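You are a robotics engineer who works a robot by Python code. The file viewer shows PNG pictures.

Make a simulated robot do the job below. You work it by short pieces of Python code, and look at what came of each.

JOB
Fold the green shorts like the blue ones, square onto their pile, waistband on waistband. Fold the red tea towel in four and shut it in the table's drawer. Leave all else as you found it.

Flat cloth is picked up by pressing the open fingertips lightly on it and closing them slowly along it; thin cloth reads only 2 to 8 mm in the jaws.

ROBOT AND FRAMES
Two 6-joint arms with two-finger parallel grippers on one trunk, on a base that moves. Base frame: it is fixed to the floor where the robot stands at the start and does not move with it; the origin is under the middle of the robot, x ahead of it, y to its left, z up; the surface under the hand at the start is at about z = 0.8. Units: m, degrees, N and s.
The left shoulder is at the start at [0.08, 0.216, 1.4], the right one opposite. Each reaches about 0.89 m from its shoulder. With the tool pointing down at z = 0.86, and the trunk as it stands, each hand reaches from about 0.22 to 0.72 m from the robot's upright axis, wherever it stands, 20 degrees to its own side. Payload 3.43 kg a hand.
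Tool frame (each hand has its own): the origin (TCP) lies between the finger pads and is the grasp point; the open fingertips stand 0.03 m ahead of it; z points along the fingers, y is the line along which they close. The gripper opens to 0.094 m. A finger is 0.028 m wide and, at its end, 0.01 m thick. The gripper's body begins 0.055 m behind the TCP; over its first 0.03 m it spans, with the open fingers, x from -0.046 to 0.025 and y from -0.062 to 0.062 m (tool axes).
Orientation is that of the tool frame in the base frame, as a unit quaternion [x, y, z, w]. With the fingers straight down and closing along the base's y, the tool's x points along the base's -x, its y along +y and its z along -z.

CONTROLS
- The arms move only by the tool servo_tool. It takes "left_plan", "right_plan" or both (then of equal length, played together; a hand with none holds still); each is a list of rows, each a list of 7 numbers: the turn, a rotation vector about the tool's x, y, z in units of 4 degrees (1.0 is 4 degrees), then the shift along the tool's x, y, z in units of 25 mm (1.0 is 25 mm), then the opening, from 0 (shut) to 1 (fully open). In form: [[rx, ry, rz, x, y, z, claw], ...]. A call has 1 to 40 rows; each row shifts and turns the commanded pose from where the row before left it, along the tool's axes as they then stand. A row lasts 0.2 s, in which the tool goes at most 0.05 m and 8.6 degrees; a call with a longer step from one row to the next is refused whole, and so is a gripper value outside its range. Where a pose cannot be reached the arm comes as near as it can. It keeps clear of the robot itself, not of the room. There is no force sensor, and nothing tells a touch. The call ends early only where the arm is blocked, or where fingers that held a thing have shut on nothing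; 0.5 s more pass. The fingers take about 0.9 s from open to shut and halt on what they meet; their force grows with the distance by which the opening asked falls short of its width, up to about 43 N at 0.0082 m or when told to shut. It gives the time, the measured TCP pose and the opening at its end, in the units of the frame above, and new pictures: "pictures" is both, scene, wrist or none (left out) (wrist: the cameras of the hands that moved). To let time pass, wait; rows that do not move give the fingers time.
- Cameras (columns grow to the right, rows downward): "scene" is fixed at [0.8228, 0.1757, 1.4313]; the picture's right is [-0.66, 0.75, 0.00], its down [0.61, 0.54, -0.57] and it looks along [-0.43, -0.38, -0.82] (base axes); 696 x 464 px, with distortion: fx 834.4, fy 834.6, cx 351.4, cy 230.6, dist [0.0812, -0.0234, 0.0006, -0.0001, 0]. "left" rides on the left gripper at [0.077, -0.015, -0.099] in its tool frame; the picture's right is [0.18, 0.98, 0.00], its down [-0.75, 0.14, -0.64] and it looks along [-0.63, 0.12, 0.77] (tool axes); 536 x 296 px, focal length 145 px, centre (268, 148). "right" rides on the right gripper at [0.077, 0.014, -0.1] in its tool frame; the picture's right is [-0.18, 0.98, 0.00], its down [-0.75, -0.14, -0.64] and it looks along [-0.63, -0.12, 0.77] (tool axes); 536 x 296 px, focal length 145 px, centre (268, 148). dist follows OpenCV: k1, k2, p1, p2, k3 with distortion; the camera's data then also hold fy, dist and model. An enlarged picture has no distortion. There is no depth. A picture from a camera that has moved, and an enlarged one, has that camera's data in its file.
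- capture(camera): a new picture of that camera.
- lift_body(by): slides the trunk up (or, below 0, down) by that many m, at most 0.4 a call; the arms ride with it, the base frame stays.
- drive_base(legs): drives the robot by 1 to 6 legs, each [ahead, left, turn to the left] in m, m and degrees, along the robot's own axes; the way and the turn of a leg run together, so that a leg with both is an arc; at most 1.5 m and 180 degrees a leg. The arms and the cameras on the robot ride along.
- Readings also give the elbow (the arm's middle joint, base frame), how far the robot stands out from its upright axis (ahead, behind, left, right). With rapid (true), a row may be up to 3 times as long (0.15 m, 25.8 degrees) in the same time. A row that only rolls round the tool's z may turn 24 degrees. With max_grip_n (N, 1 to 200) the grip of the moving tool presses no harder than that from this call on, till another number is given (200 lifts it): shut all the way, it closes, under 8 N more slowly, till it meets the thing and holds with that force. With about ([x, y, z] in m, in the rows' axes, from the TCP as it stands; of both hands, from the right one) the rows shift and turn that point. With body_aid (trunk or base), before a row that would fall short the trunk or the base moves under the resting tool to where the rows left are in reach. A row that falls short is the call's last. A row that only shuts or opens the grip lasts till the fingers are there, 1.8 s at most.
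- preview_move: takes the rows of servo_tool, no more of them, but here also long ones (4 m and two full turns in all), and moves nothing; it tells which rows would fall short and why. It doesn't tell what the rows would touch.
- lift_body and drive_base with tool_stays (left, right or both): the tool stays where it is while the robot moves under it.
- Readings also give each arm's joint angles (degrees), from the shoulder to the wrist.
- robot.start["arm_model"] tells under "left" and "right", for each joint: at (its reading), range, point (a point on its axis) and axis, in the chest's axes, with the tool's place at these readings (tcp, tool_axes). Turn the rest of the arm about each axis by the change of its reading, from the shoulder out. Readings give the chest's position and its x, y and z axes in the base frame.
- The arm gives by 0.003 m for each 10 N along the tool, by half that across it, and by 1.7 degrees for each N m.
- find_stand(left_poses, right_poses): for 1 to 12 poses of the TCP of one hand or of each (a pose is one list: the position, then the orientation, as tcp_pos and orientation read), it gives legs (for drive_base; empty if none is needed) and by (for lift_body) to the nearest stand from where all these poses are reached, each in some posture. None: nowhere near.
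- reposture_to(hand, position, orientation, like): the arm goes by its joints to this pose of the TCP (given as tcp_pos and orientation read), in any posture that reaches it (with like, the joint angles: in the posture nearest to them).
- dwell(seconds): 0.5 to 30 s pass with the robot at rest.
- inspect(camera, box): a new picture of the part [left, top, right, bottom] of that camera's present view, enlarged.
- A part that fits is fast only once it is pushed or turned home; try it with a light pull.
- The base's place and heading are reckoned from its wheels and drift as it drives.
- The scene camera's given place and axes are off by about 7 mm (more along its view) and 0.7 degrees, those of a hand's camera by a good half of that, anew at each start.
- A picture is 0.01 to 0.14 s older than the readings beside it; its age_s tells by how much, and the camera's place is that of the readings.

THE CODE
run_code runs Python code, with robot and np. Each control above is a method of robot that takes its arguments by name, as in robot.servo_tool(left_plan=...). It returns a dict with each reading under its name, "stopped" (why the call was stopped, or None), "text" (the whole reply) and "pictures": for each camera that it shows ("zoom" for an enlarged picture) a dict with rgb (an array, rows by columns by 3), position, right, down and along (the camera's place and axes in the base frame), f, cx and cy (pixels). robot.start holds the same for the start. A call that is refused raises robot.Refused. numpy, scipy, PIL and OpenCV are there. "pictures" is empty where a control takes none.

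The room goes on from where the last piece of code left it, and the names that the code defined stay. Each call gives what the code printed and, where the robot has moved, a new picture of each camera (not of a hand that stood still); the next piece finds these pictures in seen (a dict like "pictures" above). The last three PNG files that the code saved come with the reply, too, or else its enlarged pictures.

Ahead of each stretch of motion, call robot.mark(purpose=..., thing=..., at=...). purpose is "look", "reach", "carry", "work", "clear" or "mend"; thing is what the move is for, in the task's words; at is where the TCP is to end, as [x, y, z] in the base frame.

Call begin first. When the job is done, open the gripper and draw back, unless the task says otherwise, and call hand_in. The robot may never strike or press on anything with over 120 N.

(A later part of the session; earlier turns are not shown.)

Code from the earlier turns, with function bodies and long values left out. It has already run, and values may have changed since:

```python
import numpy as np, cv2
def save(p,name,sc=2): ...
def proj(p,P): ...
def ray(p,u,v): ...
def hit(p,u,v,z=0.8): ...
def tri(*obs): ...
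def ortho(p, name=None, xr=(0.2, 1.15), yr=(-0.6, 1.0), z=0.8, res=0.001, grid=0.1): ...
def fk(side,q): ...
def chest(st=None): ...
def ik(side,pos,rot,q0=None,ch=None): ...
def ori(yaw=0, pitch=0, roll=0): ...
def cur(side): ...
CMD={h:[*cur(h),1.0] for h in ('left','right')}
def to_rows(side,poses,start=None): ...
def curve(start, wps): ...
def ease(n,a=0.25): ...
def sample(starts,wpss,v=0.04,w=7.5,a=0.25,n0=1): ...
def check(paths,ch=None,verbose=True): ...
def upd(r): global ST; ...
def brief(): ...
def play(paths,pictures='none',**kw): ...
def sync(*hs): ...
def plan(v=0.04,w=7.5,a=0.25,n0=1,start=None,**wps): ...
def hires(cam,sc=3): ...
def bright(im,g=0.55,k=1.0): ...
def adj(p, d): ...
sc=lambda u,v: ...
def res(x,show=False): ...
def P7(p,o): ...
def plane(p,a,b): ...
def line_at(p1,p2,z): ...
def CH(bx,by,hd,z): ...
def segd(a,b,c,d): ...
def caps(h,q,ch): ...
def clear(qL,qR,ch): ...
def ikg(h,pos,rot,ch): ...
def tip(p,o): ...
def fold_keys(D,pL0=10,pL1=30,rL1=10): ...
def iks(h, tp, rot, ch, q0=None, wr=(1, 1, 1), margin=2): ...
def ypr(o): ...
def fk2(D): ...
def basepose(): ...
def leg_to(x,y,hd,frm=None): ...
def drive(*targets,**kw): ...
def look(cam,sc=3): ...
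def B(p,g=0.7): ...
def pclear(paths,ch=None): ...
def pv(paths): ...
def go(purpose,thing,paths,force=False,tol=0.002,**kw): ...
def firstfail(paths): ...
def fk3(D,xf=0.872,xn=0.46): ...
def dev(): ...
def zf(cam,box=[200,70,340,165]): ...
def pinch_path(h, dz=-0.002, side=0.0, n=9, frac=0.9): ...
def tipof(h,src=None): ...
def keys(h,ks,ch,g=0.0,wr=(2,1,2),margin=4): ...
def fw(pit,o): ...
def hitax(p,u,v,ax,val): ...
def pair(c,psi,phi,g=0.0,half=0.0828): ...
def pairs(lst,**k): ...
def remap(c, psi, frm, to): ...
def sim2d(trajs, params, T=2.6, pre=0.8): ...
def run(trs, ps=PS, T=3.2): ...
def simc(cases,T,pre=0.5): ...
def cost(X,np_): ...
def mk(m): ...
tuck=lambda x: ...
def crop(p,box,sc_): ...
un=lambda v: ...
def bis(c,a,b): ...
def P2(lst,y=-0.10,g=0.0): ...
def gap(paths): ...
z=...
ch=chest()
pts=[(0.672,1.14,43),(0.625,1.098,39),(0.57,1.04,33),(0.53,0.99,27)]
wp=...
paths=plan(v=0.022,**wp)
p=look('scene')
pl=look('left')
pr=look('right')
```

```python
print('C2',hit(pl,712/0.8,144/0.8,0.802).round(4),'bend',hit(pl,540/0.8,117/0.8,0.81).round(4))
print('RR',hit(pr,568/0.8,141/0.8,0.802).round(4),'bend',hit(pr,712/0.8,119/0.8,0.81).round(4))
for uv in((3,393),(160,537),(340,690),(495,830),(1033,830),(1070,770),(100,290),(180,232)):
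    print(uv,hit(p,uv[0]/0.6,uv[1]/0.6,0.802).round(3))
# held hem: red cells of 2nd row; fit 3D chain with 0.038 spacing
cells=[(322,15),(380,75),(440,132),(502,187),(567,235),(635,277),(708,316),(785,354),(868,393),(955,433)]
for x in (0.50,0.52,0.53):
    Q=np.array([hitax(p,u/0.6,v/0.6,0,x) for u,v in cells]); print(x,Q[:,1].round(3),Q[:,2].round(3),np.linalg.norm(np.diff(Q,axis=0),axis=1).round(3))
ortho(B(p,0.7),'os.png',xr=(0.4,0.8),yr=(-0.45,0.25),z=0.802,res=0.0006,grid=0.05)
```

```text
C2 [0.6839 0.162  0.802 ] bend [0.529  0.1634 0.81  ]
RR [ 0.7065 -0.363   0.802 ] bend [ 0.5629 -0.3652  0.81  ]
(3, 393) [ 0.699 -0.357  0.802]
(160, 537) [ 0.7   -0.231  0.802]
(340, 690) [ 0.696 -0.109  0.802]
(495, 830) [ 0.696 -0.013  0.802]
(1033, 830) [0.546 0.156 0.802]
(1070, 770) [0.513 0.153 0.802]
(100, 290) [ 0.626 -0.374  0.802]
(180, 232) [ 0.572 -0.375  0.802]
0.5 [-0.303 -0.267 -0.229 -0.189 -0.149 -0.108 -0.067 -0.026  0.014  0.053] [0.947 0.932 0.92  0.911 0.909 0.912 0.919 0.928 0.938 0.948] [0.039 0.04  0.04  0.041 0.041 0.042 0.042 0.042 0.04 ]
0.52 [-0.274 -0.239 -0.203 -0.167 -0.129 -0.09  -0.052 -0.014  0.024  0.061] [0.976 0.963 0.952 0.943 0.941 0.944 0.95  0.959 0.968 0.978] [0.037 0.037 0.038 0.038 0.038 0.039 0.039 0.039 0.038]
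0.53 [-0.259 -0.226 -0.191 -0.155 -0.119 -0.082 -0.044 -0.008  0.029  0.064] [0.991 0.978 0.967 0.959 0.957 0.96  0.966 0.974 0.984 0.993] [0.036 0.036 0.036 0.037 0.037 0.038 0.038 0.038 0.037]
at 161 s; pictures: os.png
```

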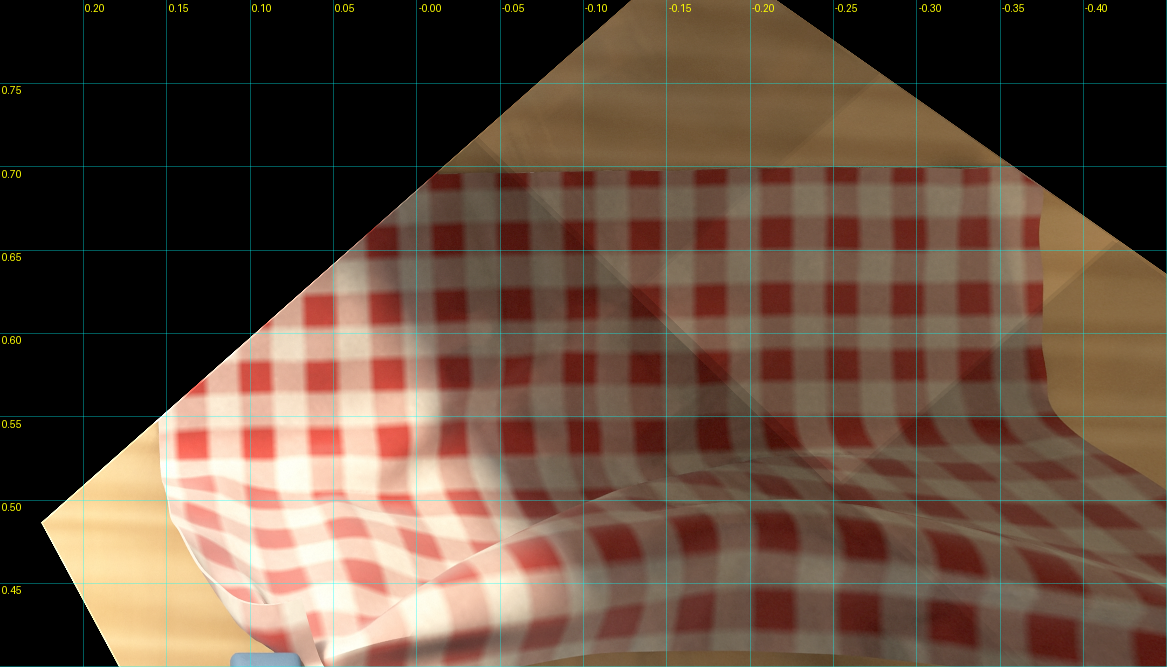

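```python
ch=chest()
L=[((0.55,0.124,0.962),fw(21,ori(-85))),((0.595,0.123,0.915),fw(11,ori(-70))),((0.638,0.122,0.878),fw(0,ori(-55)))]
Rr=[((0.555,-0.329,0.962),fw(21,ori(85))),((0.608,-0.334,0.915),fw(11,ori(70))),((0.657,-0.337,0.878),fw(0,ori(55)))]
wp={'left':keys('left',L,ch),'right':keys('right',Rr,ch)}
paths=plan(v=0.02,**wp); print(gap(paths))
r=go('work','red tea towel',paths)
p=look('scene'); save(B(p,0.8),'s.png',0.6)
pl=look('left'); pr=look('right'); save(B(pl,0.7),'l.png',0.8); save(B(pr,0.7),'r.png',0.8)
```

```text
left [0.55  0.124 0.962] [-85   2  21] [  -3.   -3.  132.   -1. -108.  -83.] 0.0
  left [0.595 0.123 0.915] [-70   4  10] [  -3.    6.  114.   -0. -109.  -68.] 0.0
  left [0.638 0.122 0.878] [-55   0   0] [  -2.   18.   92.   -0. -110.  -53.] 0.0
  right [ 0.555 -0.329  0.962] [ 85   2 -21] [   7.   -3.  132.    3. -108.  -91.] 0.0
  right [ 0.608 -0.334  0.915] [ 70   4 -10] [   6.    8.  111.    1. -109.  -75.] 0.0
  right [ 0.657 -0.337  0.878] [55  0  0] [   6.   21.   88.    0. -108.  -60.] 0.0
[0.449 0.451 0.453 0.455 0.456 0.457 0.457 0.458 0.459 0.459 0.459 0.459]
left 12 rows err 0.0000 at 2 qmin [  -3.   -7.   92.   -1. -110.  -87.] qmax [  -2.   18.  139.   -0. -106.  -53.] elbow zmin 1.011 dq 5.0
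right 12 rows err 0.0000 at 0 qmin [   6.   -7.   88.   -0. -109.  -94.] qmax [   7.   21.  139.    3. -106.  -60.] elbow zmin 1.011 dq 6.0
clearance min 0.321 at 0
preview: every row is in reach
left [0.6387, 0.1213, 0.9069] [0.463, 0.887, 0.001, 0.002] w 0.0018 cmd [0.638 0.122 0.908] q [-2.3, 17.8, 0.0, 91.7, 0.1, -109.2, -53.3]
right [0.6573, -0.3384, 0.9077] [-0.464, 0.886, -0.002, -0.001] w 0.002 cmd [ 0.657 -0.337  0.908] q [5.6, 20.6, 0.0, 87.7, -0.2, -108.2, -60.5]
base [0.0979, -0.0771, 0.4] chest [0.1022, -0.0802, 1.3748] out [0.61, 0.4, 0.34, 0.37] t 164.1
at 164 s; pictures: scene, right, left, s.png, l.png, r.png
```

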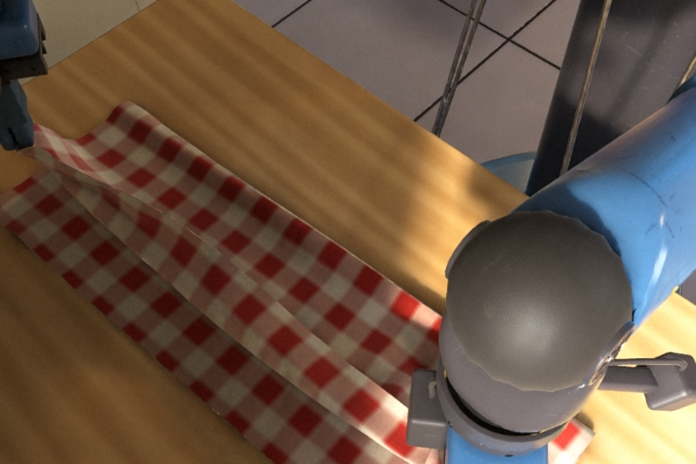

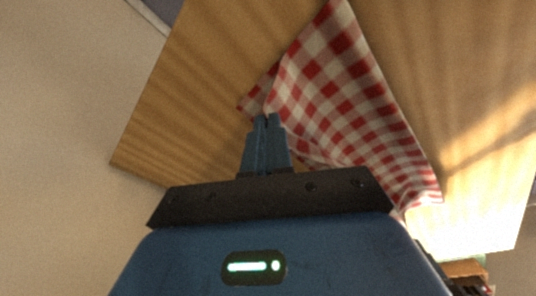

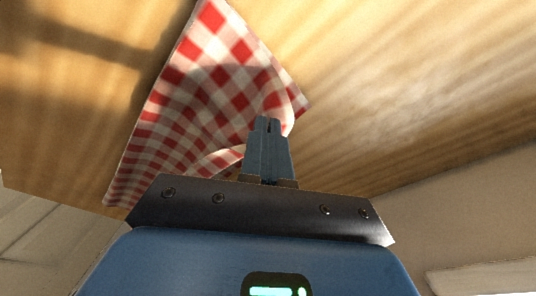

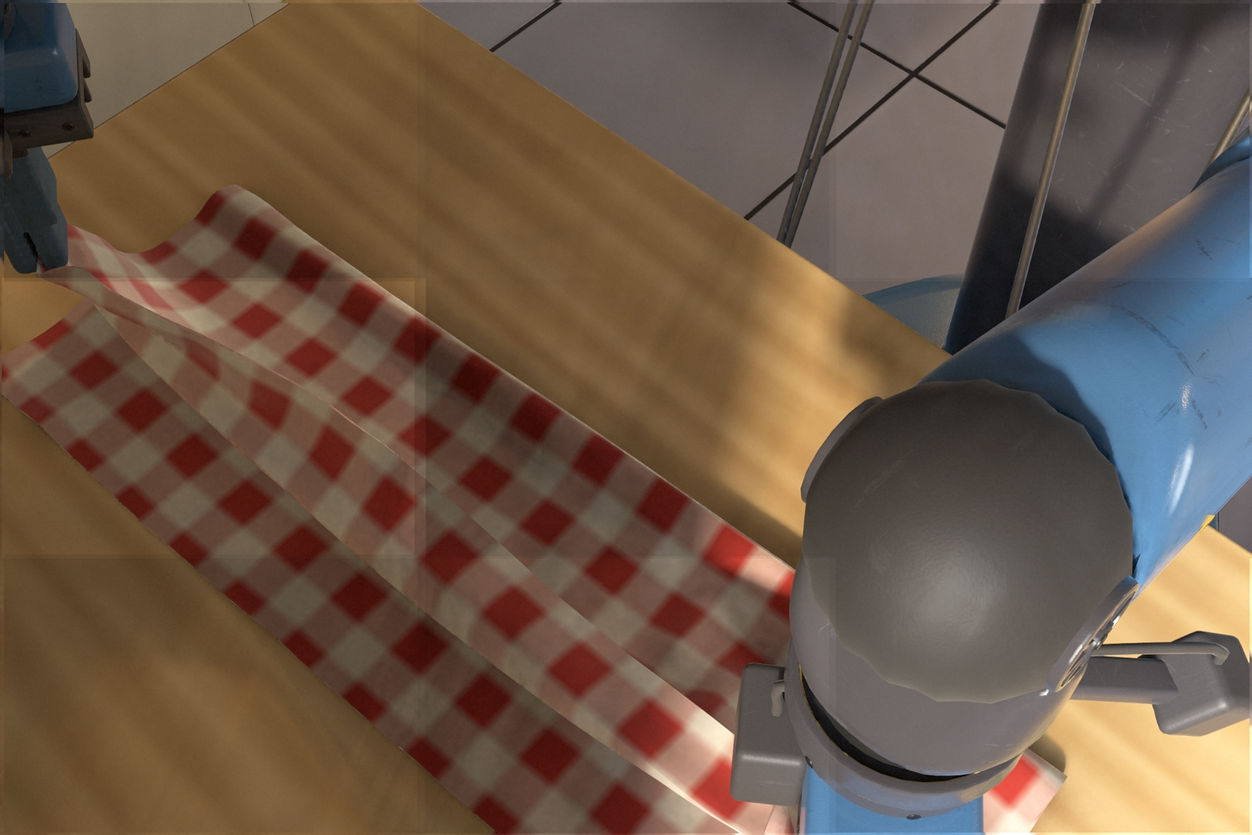

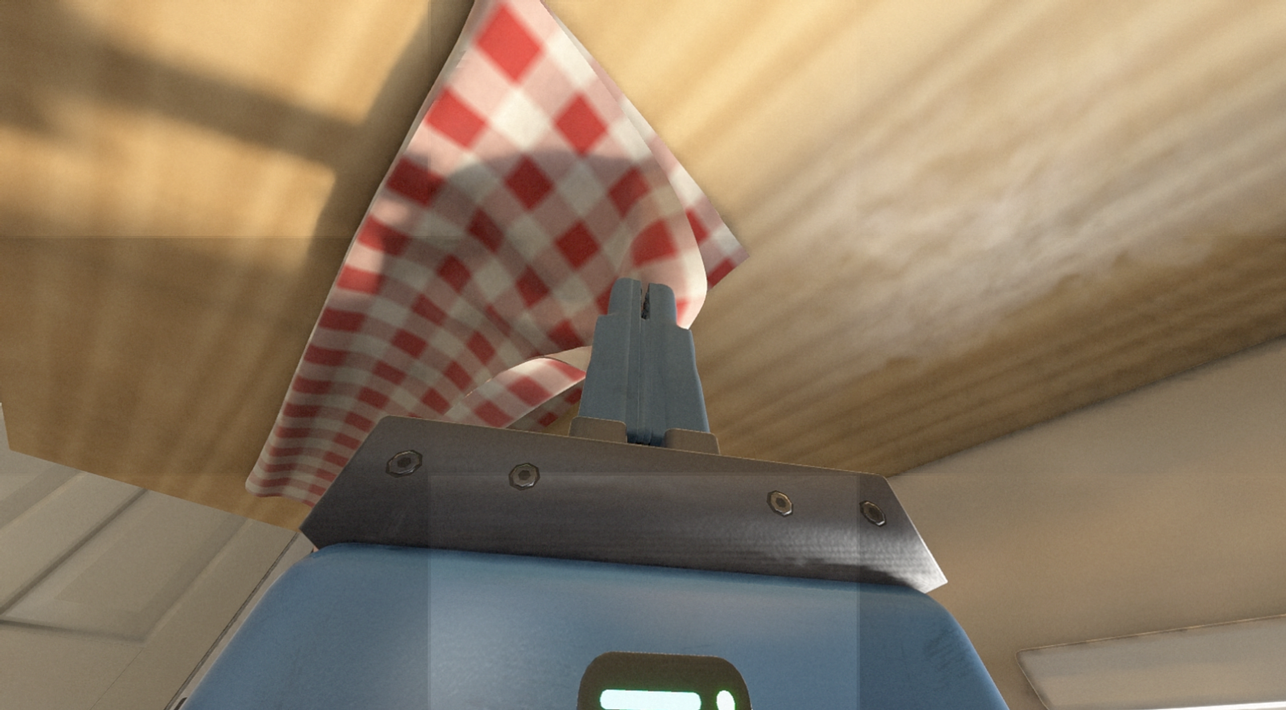

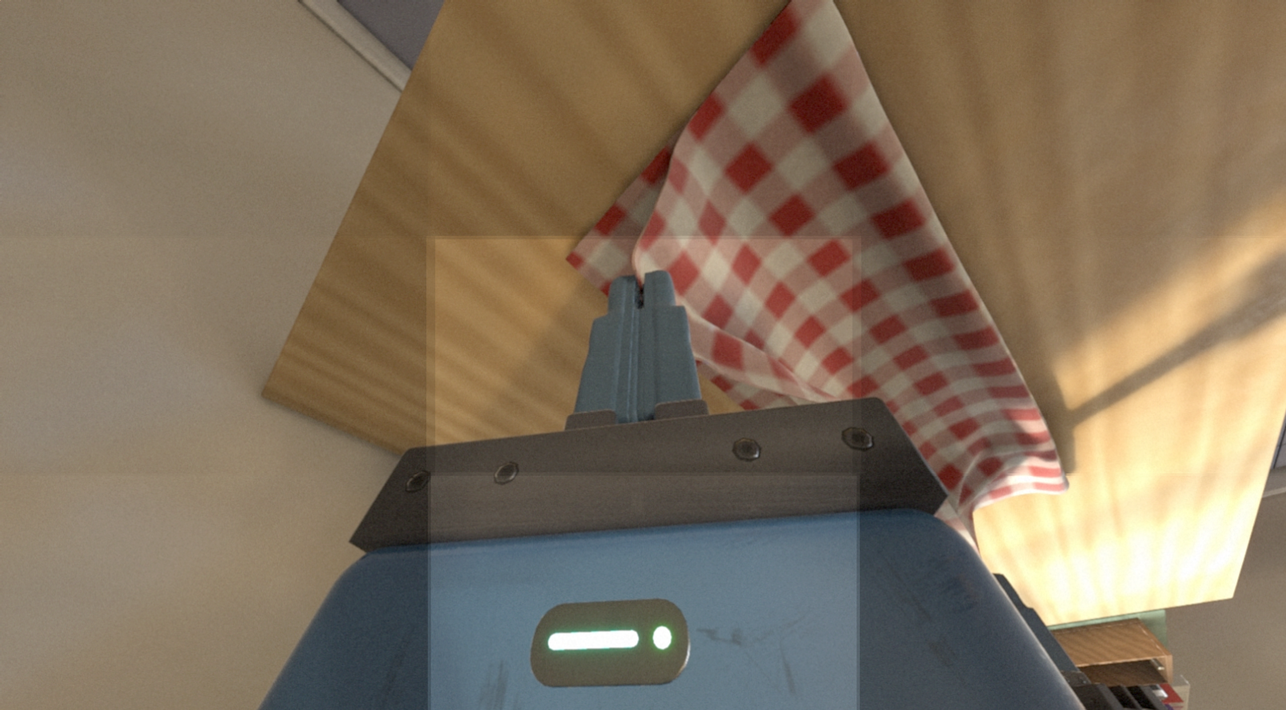

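```python
cells=[(200,357),(270,405),(330,455),(388,502),(448,557),(512,610),(580,668),(652,728),(715,785)]
for z in (0.81,0.82,0.83,0.84,0.85):
    Q=np.array([hit(p,u/0.6,v/0.6,z) for u,v in cells]); print(z,Q[:,0].round(3),Q[:,1].round(3))
ortho(B(p,0.7),'os.png',xr=(0.45,0.75),yr=(-0.42,0.22),z=0.805,res=0.0005,grid=0.05)
z=robot.inspect(camera='left',box=[160,120,270,190])['pictures']['zoom']; save(B(z,0.6),'z.png',1.5)
z=robot.inspect(camera='right',box=[270,110,380,180])['pictures']['zoom']; save(B(z,0.6),'z2.png',1.5)
```

```text
0.81 [0.622 0.618 0.618 0.618 0.62  0.62  0.62  0.62  0.622] [-0.294 -0.245 -0.2   -0.16  -0.118 -0.076 -0.034  0.008  0.045]
0.82 [0.625 0.621 0.621 0.621 0.623 0.623 0.623 0.624 0.625] [-0.286 -0.238 -0.194 -0.155 -0.113 -0.072 -0.031  0.011  0.047]
0.83 [0.628 0.624 0.624 0.624 0.626 0.626 0.627 0.627 0.628] [-0.279 -0.231 -0.188 -0.149 -0.108 -0.068 -0.027  0.014  0.049]
0.84 [0.631 0.628 0.628 0.627 0.629 0.629 0.63  0.63  0.632] [-0.271 -0.224 -0.182 -0.144 -0.103 -0.064 -0.024  0.016  0.051]
0.85 [0.635 0.631 0.631 0.631 0.633 0.633 0.633 0.633 0.635] [-0.263 -0.217 -0.176 -0.138 -0.099 -0.06  -0.02   0.019  0.053]
at 164 s; pictures: os.png, z.png, z2.png
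```

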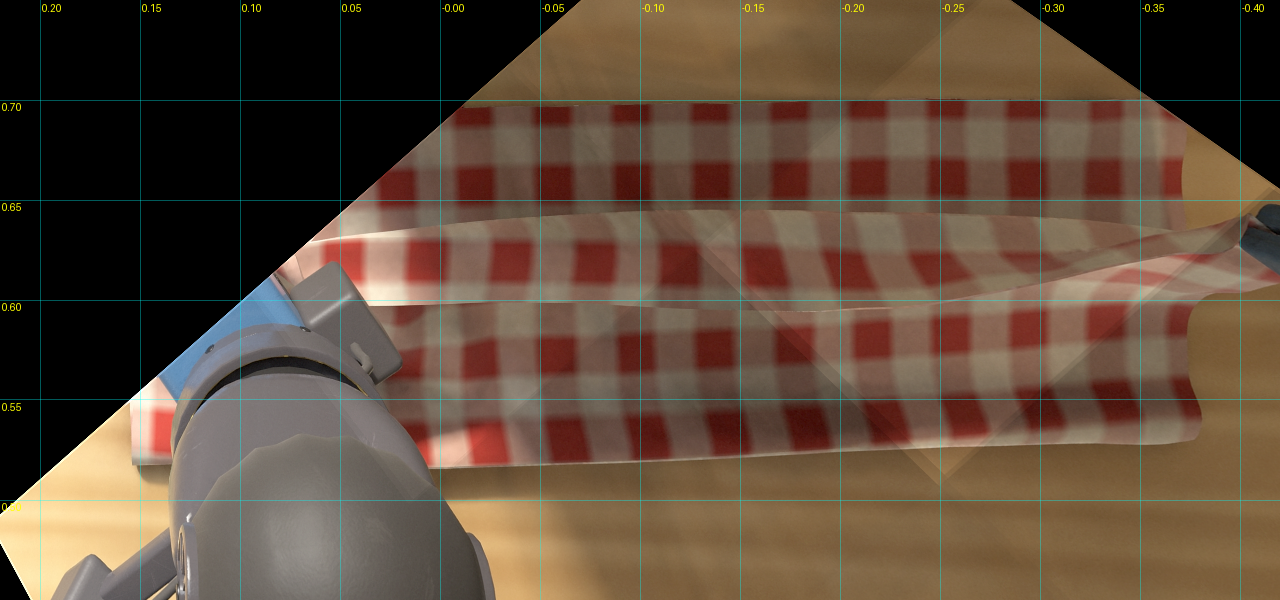

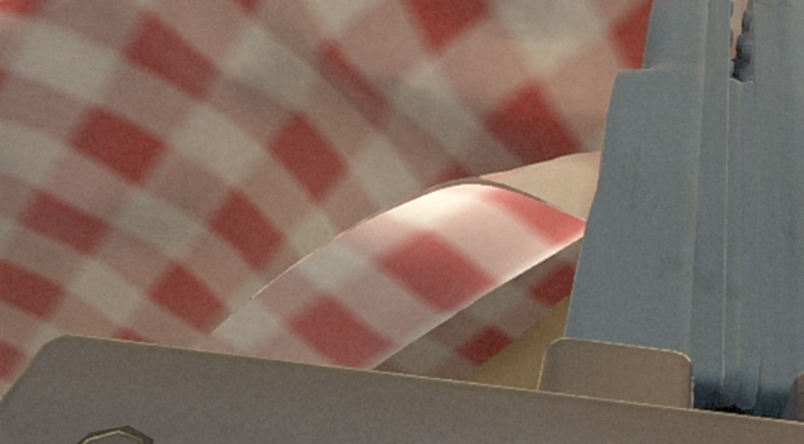

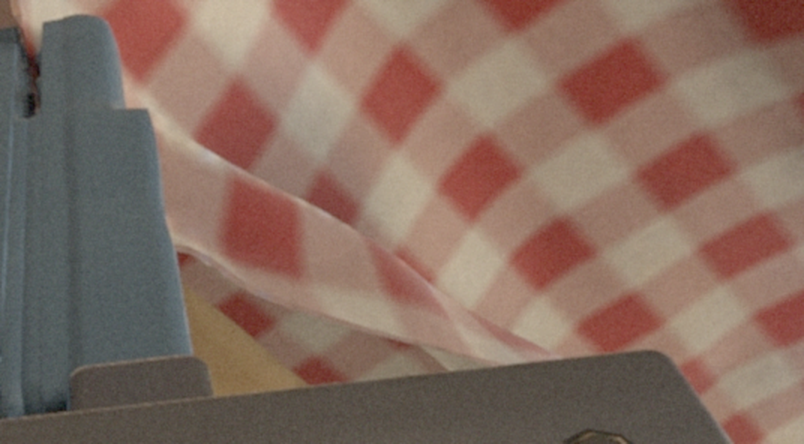

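```python
wp={'left':[(tip((0.650,0.122,0.848),ori(-51)),ori(-51),0),(tip((0.653,0.122,0.811),ori(-47)),ori(-47),0)],
    'right':[(tip((0.668,-0.3375,0.848),ori(51)),ori(51),0),(tip((0.671,-0.3375,0.811),ori(47)),ori(47),0)]}
paths=plan(v=0.014,**wp); print(gap(paths))
r=go('work','red tea towel',paths)
p=look('scene'); save(B(p,0.8),'s.png',0.6)
pl=look('left'); pr=look('right'); save(B(pl,0.7),'l.png',0.8); save(B(pr,0.7),'r.png',0.8)
```

```text
[0.46 0.46 0.46 0.46 0.46 0.46 0.46]
left 7 rows err 0.0000 at 4 qmin [  -2.   18.   78.   -0. -109.  -53.] qmax [ -2.  19.  90.  -0. -97. -45.] elbow zmin 1.042 dq 3.0
right 7 rows err 0.0000 at 4 qmin [   5.   21.   74.    0. -107.  -59.] qmax [  6.  22.  86.   0. -95. -52.] elbow zmin 1.049 dq 3.0
clearance min 0.321 at 6
preview: every row is in reach
left [0.6541, 0.1215, 0.8396] [0.402, 0.916, 0.001, 0.0] w 0.0018 cmd [0.653 0.122 0.841] q [-2.3, 19.2, 0.0, 77.4, 0.0, -96.5, -45.6]
right [0.6722, -0.3387, 0.8406] [-0.399, 0.917, 0.0, 0.0] w 0.002 cmd [ 0.671  -0.3375  0.841 ] q [5.6, 22.1, 0.0, 73.2, 0.0, -95.3, -52.1]
base [0.0979, -0.0771, 0.4] chest [0.1019, -0.0803, 1.3748] out [0.62, 0.4, 0.34, 0.37] t 166.1
at 166 s; pictures: scene, right, left, s.png, l.png, r.png
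```

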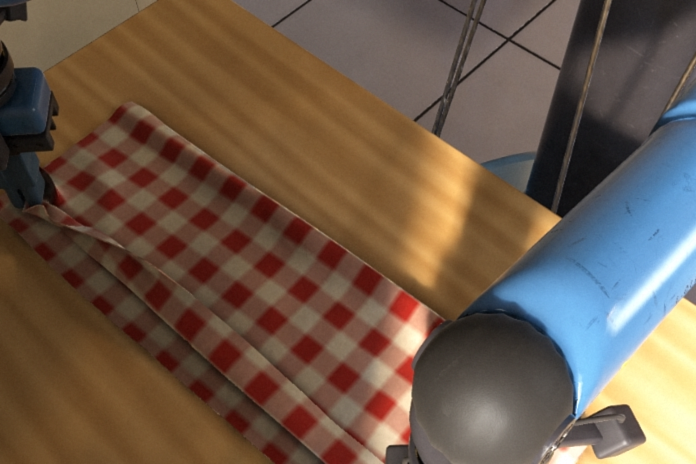

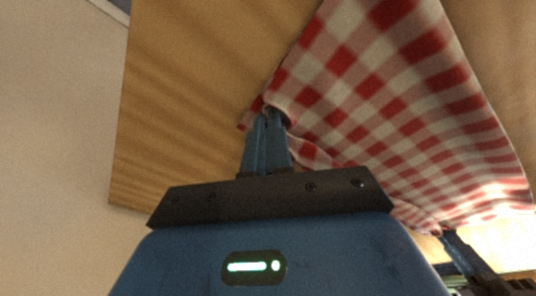

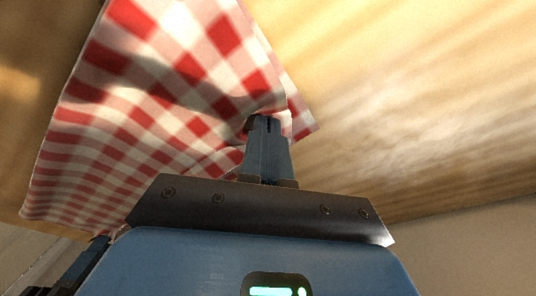

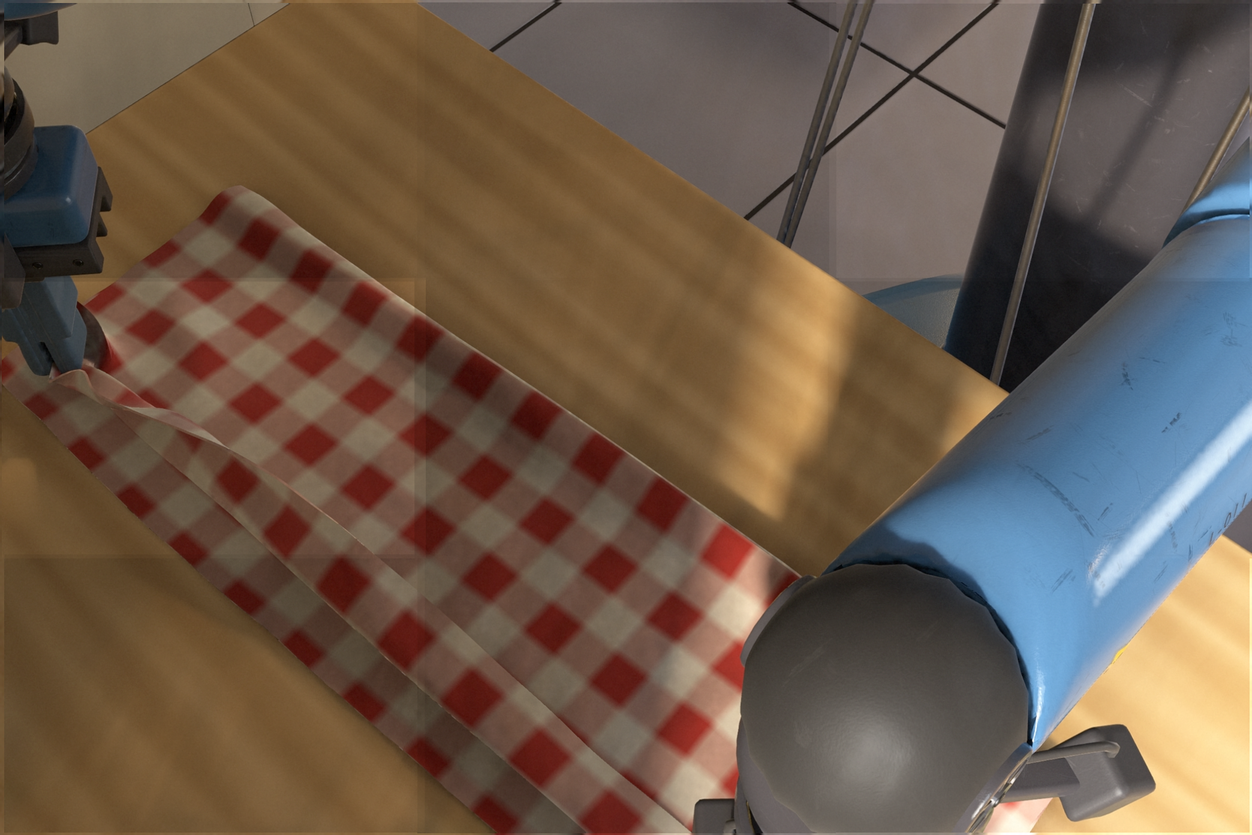

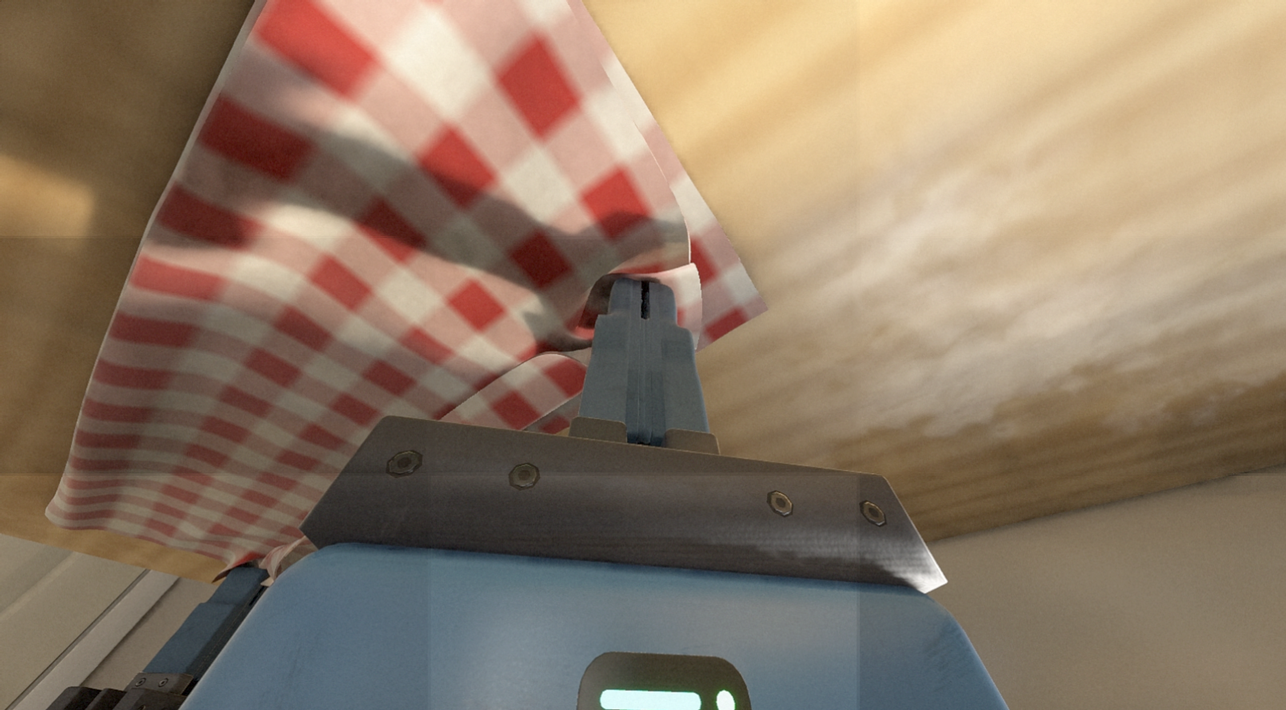

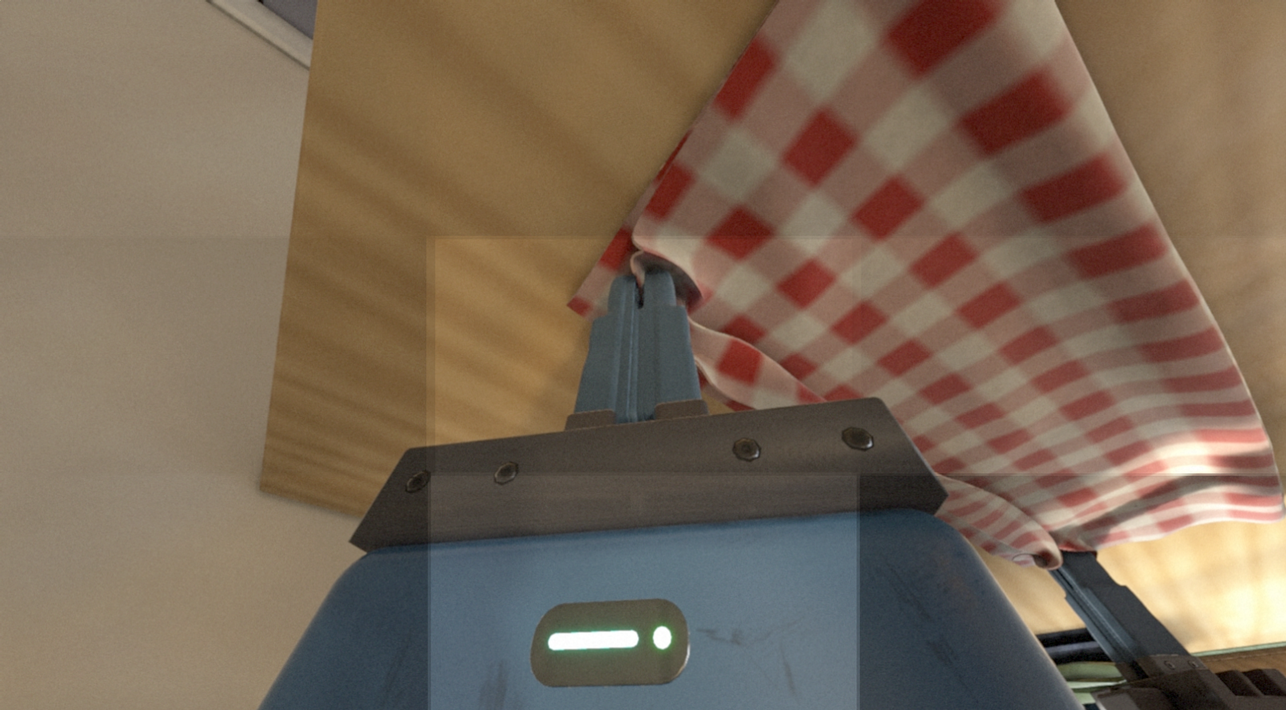

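```python
ortho(B(p,0.7),'os.png',xr=(0.48,0.73),yr=(-0.42,0.12),z=0.805,res=0.0004,grid=0.05)
z=robot.inspect(camera='scene',box=[0,170,220,340])['pictures']['zoom']; save(B(z,0.6),'z.png',1.6)
z=robot.inspect(camera='scene',box=[180,300,400,464])['pictures']['zoom']; save(B(z,0.6),'z2.png',1.6)
```

```text
at 166 s; pictures: os.png, z.png, z2.png
```

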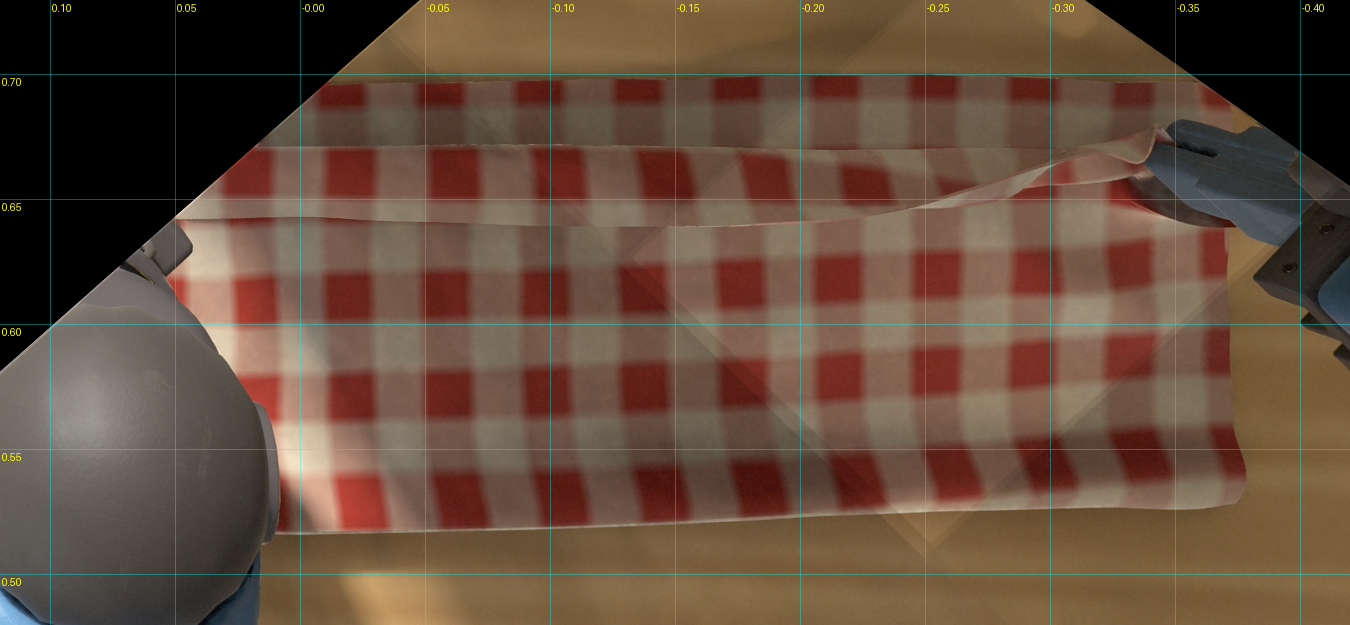

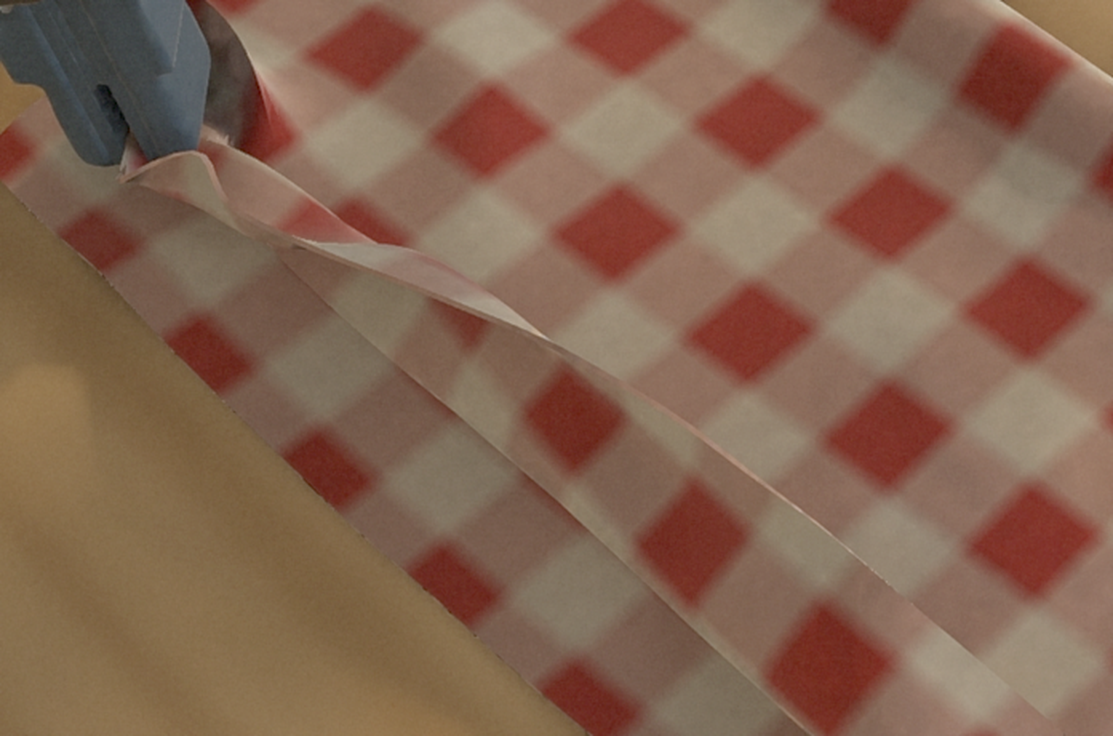

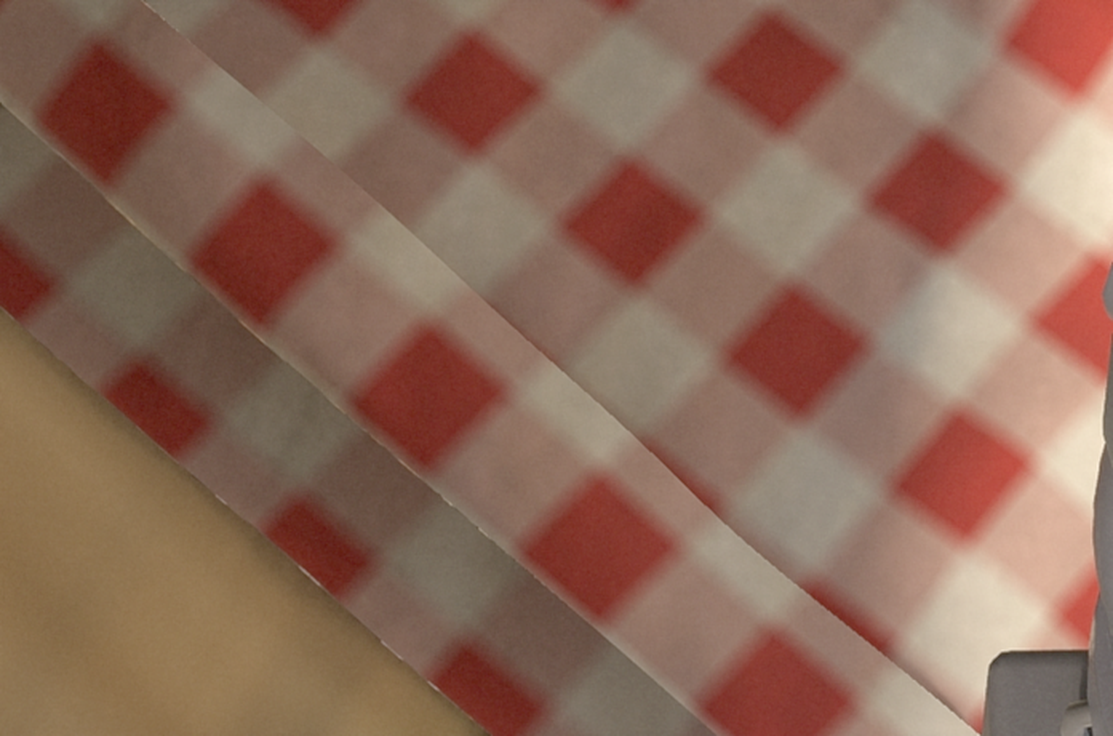

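```python
paths={}
for h,sg in(('left',1),('right',-1)):
    p0,o0,_=CMD[h]; p0=np.array(p0); out=np.array([0.73,0.68*sg,0])
    paths[h]=[(p0+[0,0,0.002],o0,0.15),(p0+[0,0,0.004],o0,0.35),(p0+[0,0,0.006]+out*0.002,o0,0.5),(p0+[0,0,0.008]+out*0.006,o0,0.55),(p0+[0,0,0.012]+out*0.014,o0,0.55),(p0+[0,0,0.02]+out*0.026,o0,0.55),(p0+[0,0,0.036]+out*0.036,o0,0.55),(p0+[0,0,0.058]+out*0.04,o0,0.55),(p0+[0,0,0.075]+out*0.04,o0,0.55)]
r=go('clear','red tea towel',paths)
p=look('scene'); save(B(p,0.8),'s.png',0.6)
pl=look('left'); pr=look('right'); save(B(pl,0.7),'l.png',0.8); save(B(pr,0.7),'r.png',0.8)
```

```text
left 9 rows err 0.0000 at 0 qmin [  -2.   19.   76.   -0. -107.  -48.] qmax [  1.  25.  82.  -0. -97. -45.] elbow zmin 1.045 dq 3.0
right 9 rows err 0.0000 at 0 qmin [   5.   22.   71.    0. -105.  -55.] qmax [  8.  28.  77.   0. -96. -52.] elbow zmin 1.053 dq 3.0
clearance min 0.321 at 1
preview: every row is in reach
left [0.6827, 0.1484, 0.9149] [0.398, 0.917, 0.001, 0.0] w 0.0515 cmd [0.6822 0.1492 0.916 ] q [0.9, 25.3, 0.0, 81.7, -0.1, -106.9, -48.3]
right [0.7012, -0.3658, 0.9156] [-0.4, 0.917, 0.0, 0.0] w 0.052 cmd [ 0.7002 -0.3647  0.916 ] q [8.3, 28.6, 0.0, 76.4, 0.0, -105.0, -54.8]
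base [0.0979, -0.0771, 0.4] chest [0.102, -0.0803, 1.3747] out [0.65, 0.4, 0.34, 0.37] t 168.4
at 168 s; pictures: scene, right, left, s.png, l.png, r.png
```

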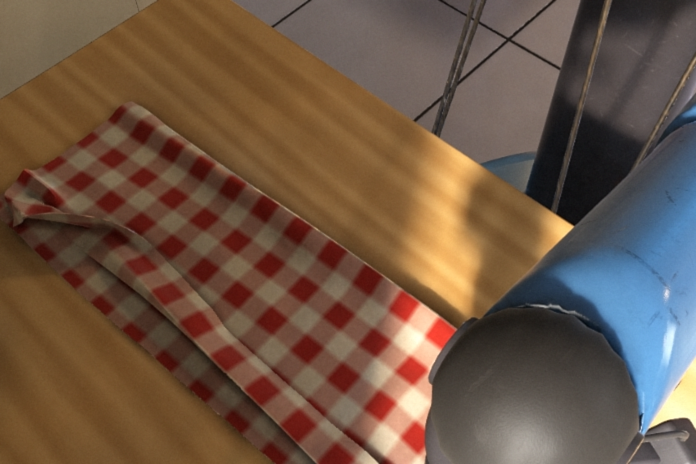

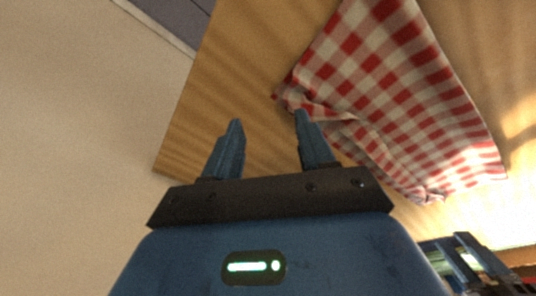

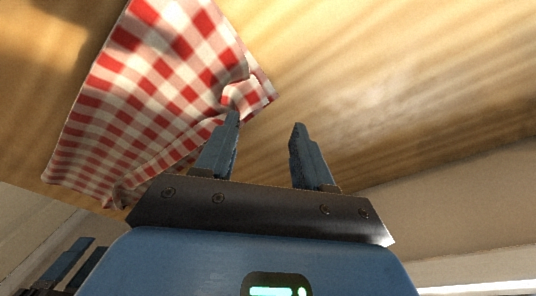

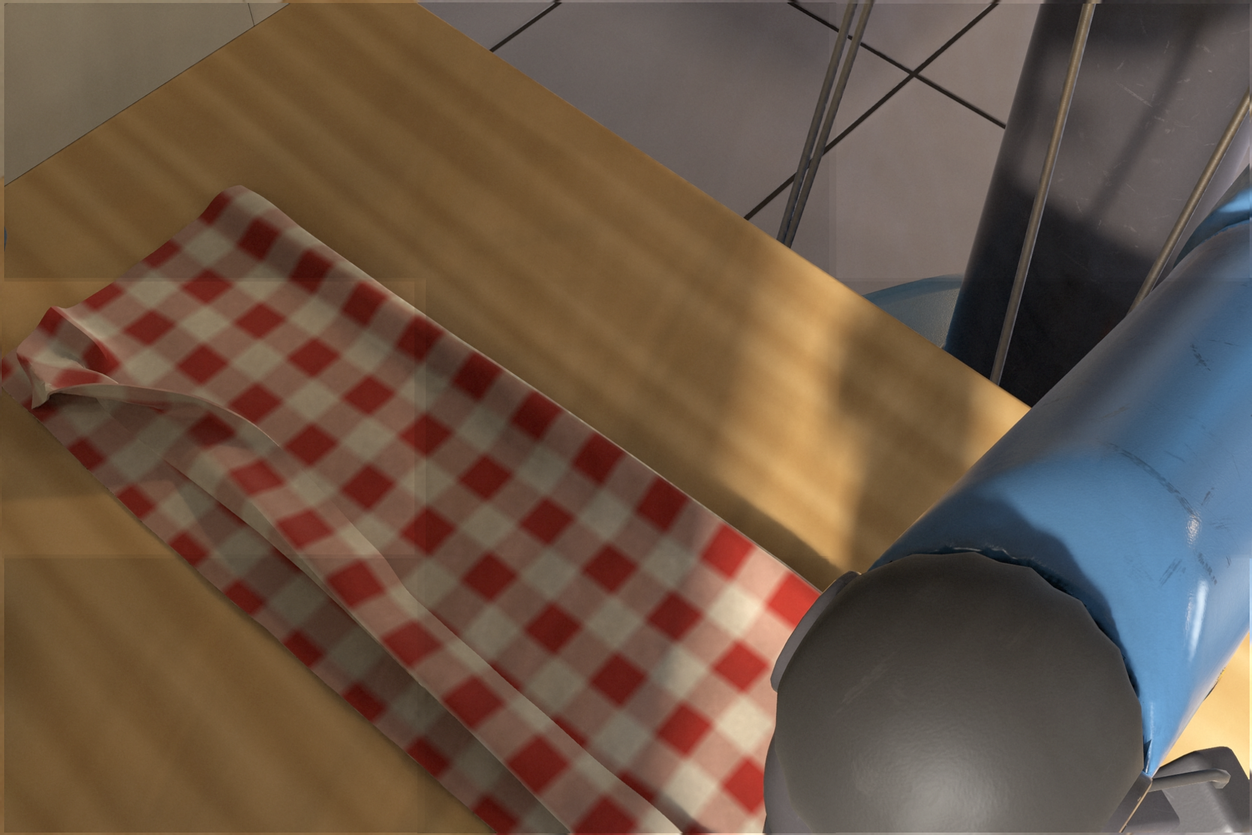

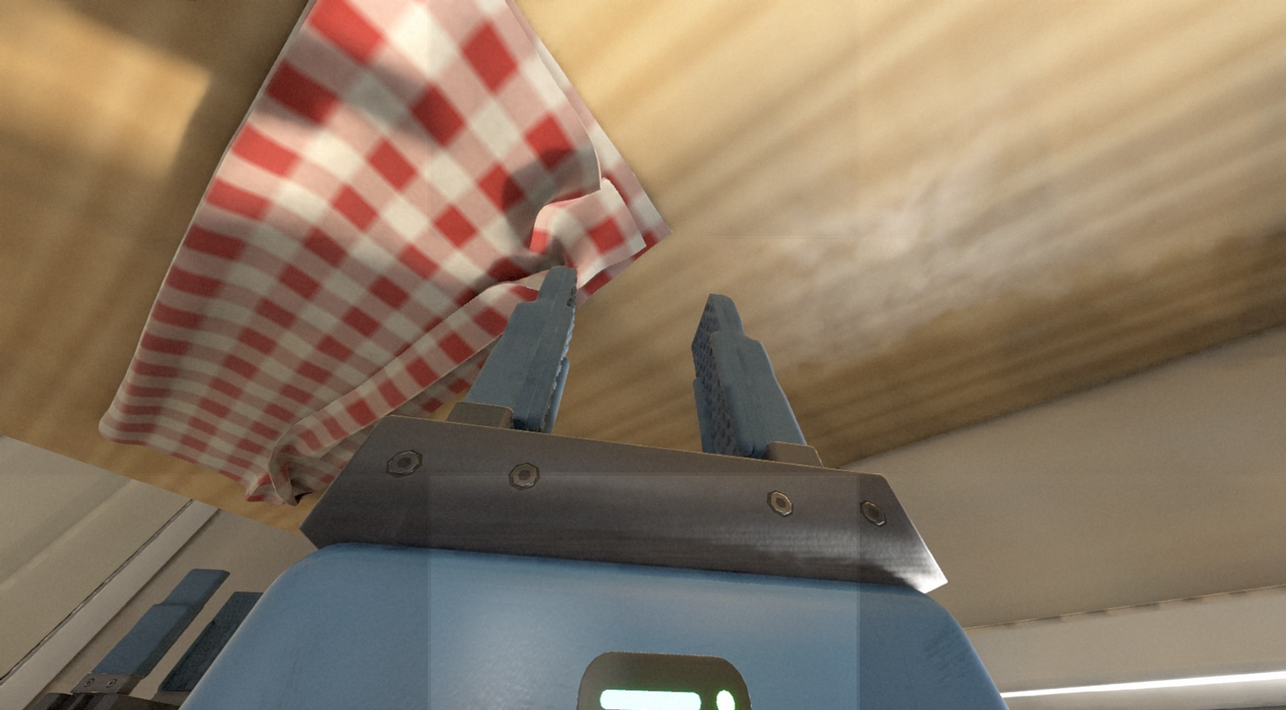

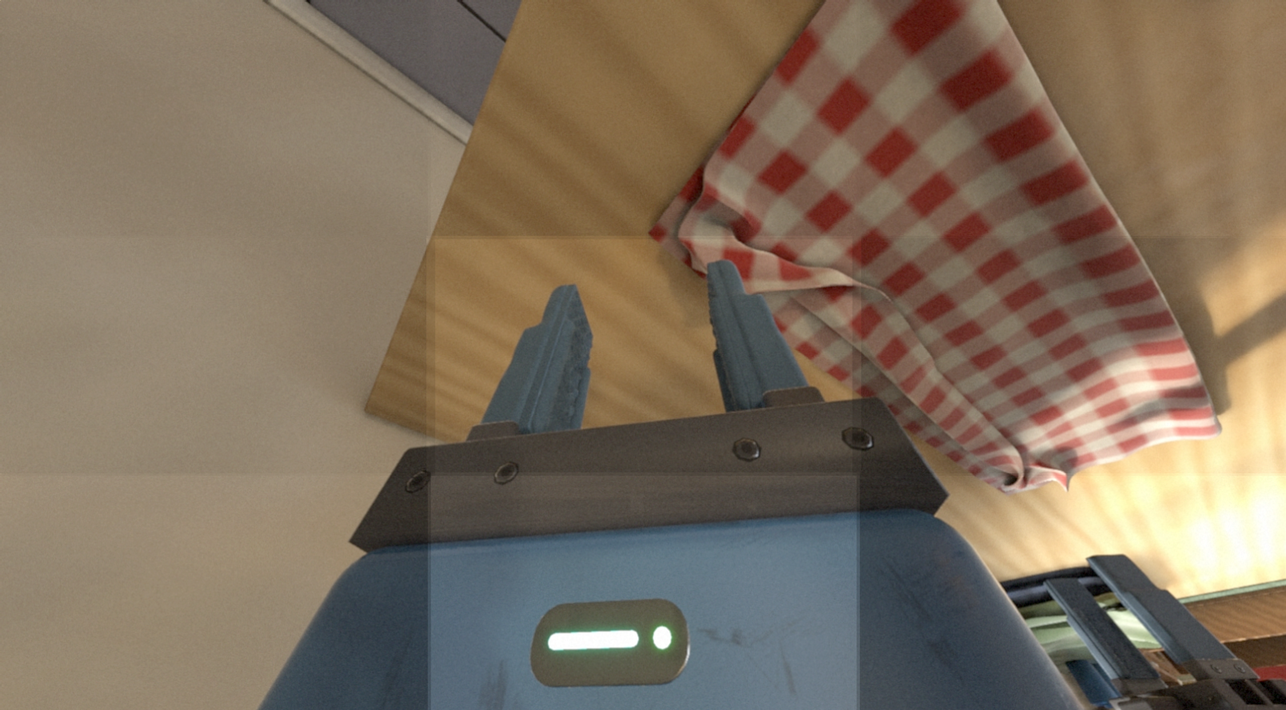

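```python
ortho(B(p,0.7),'os.png',xr=(0.48,0.73),yr=(-0.42,0.12),z=0.805,res=0.0004,grid=0.05)
ortho(B(pr,0.7),'or.png',xr=(0.52,0.75),yr=(-0.42,-0.1),z=0.805,res=0.0003,grid=0.05)
ortho(B(pl,0.7),'ol.png',xr=(0.5,0.73),yr=(-0.1,0.2),z=0.805,res=0.0003,grid=0.05)
```

```text
at 168 s; pictures: os.png, or.png, ol.png
```

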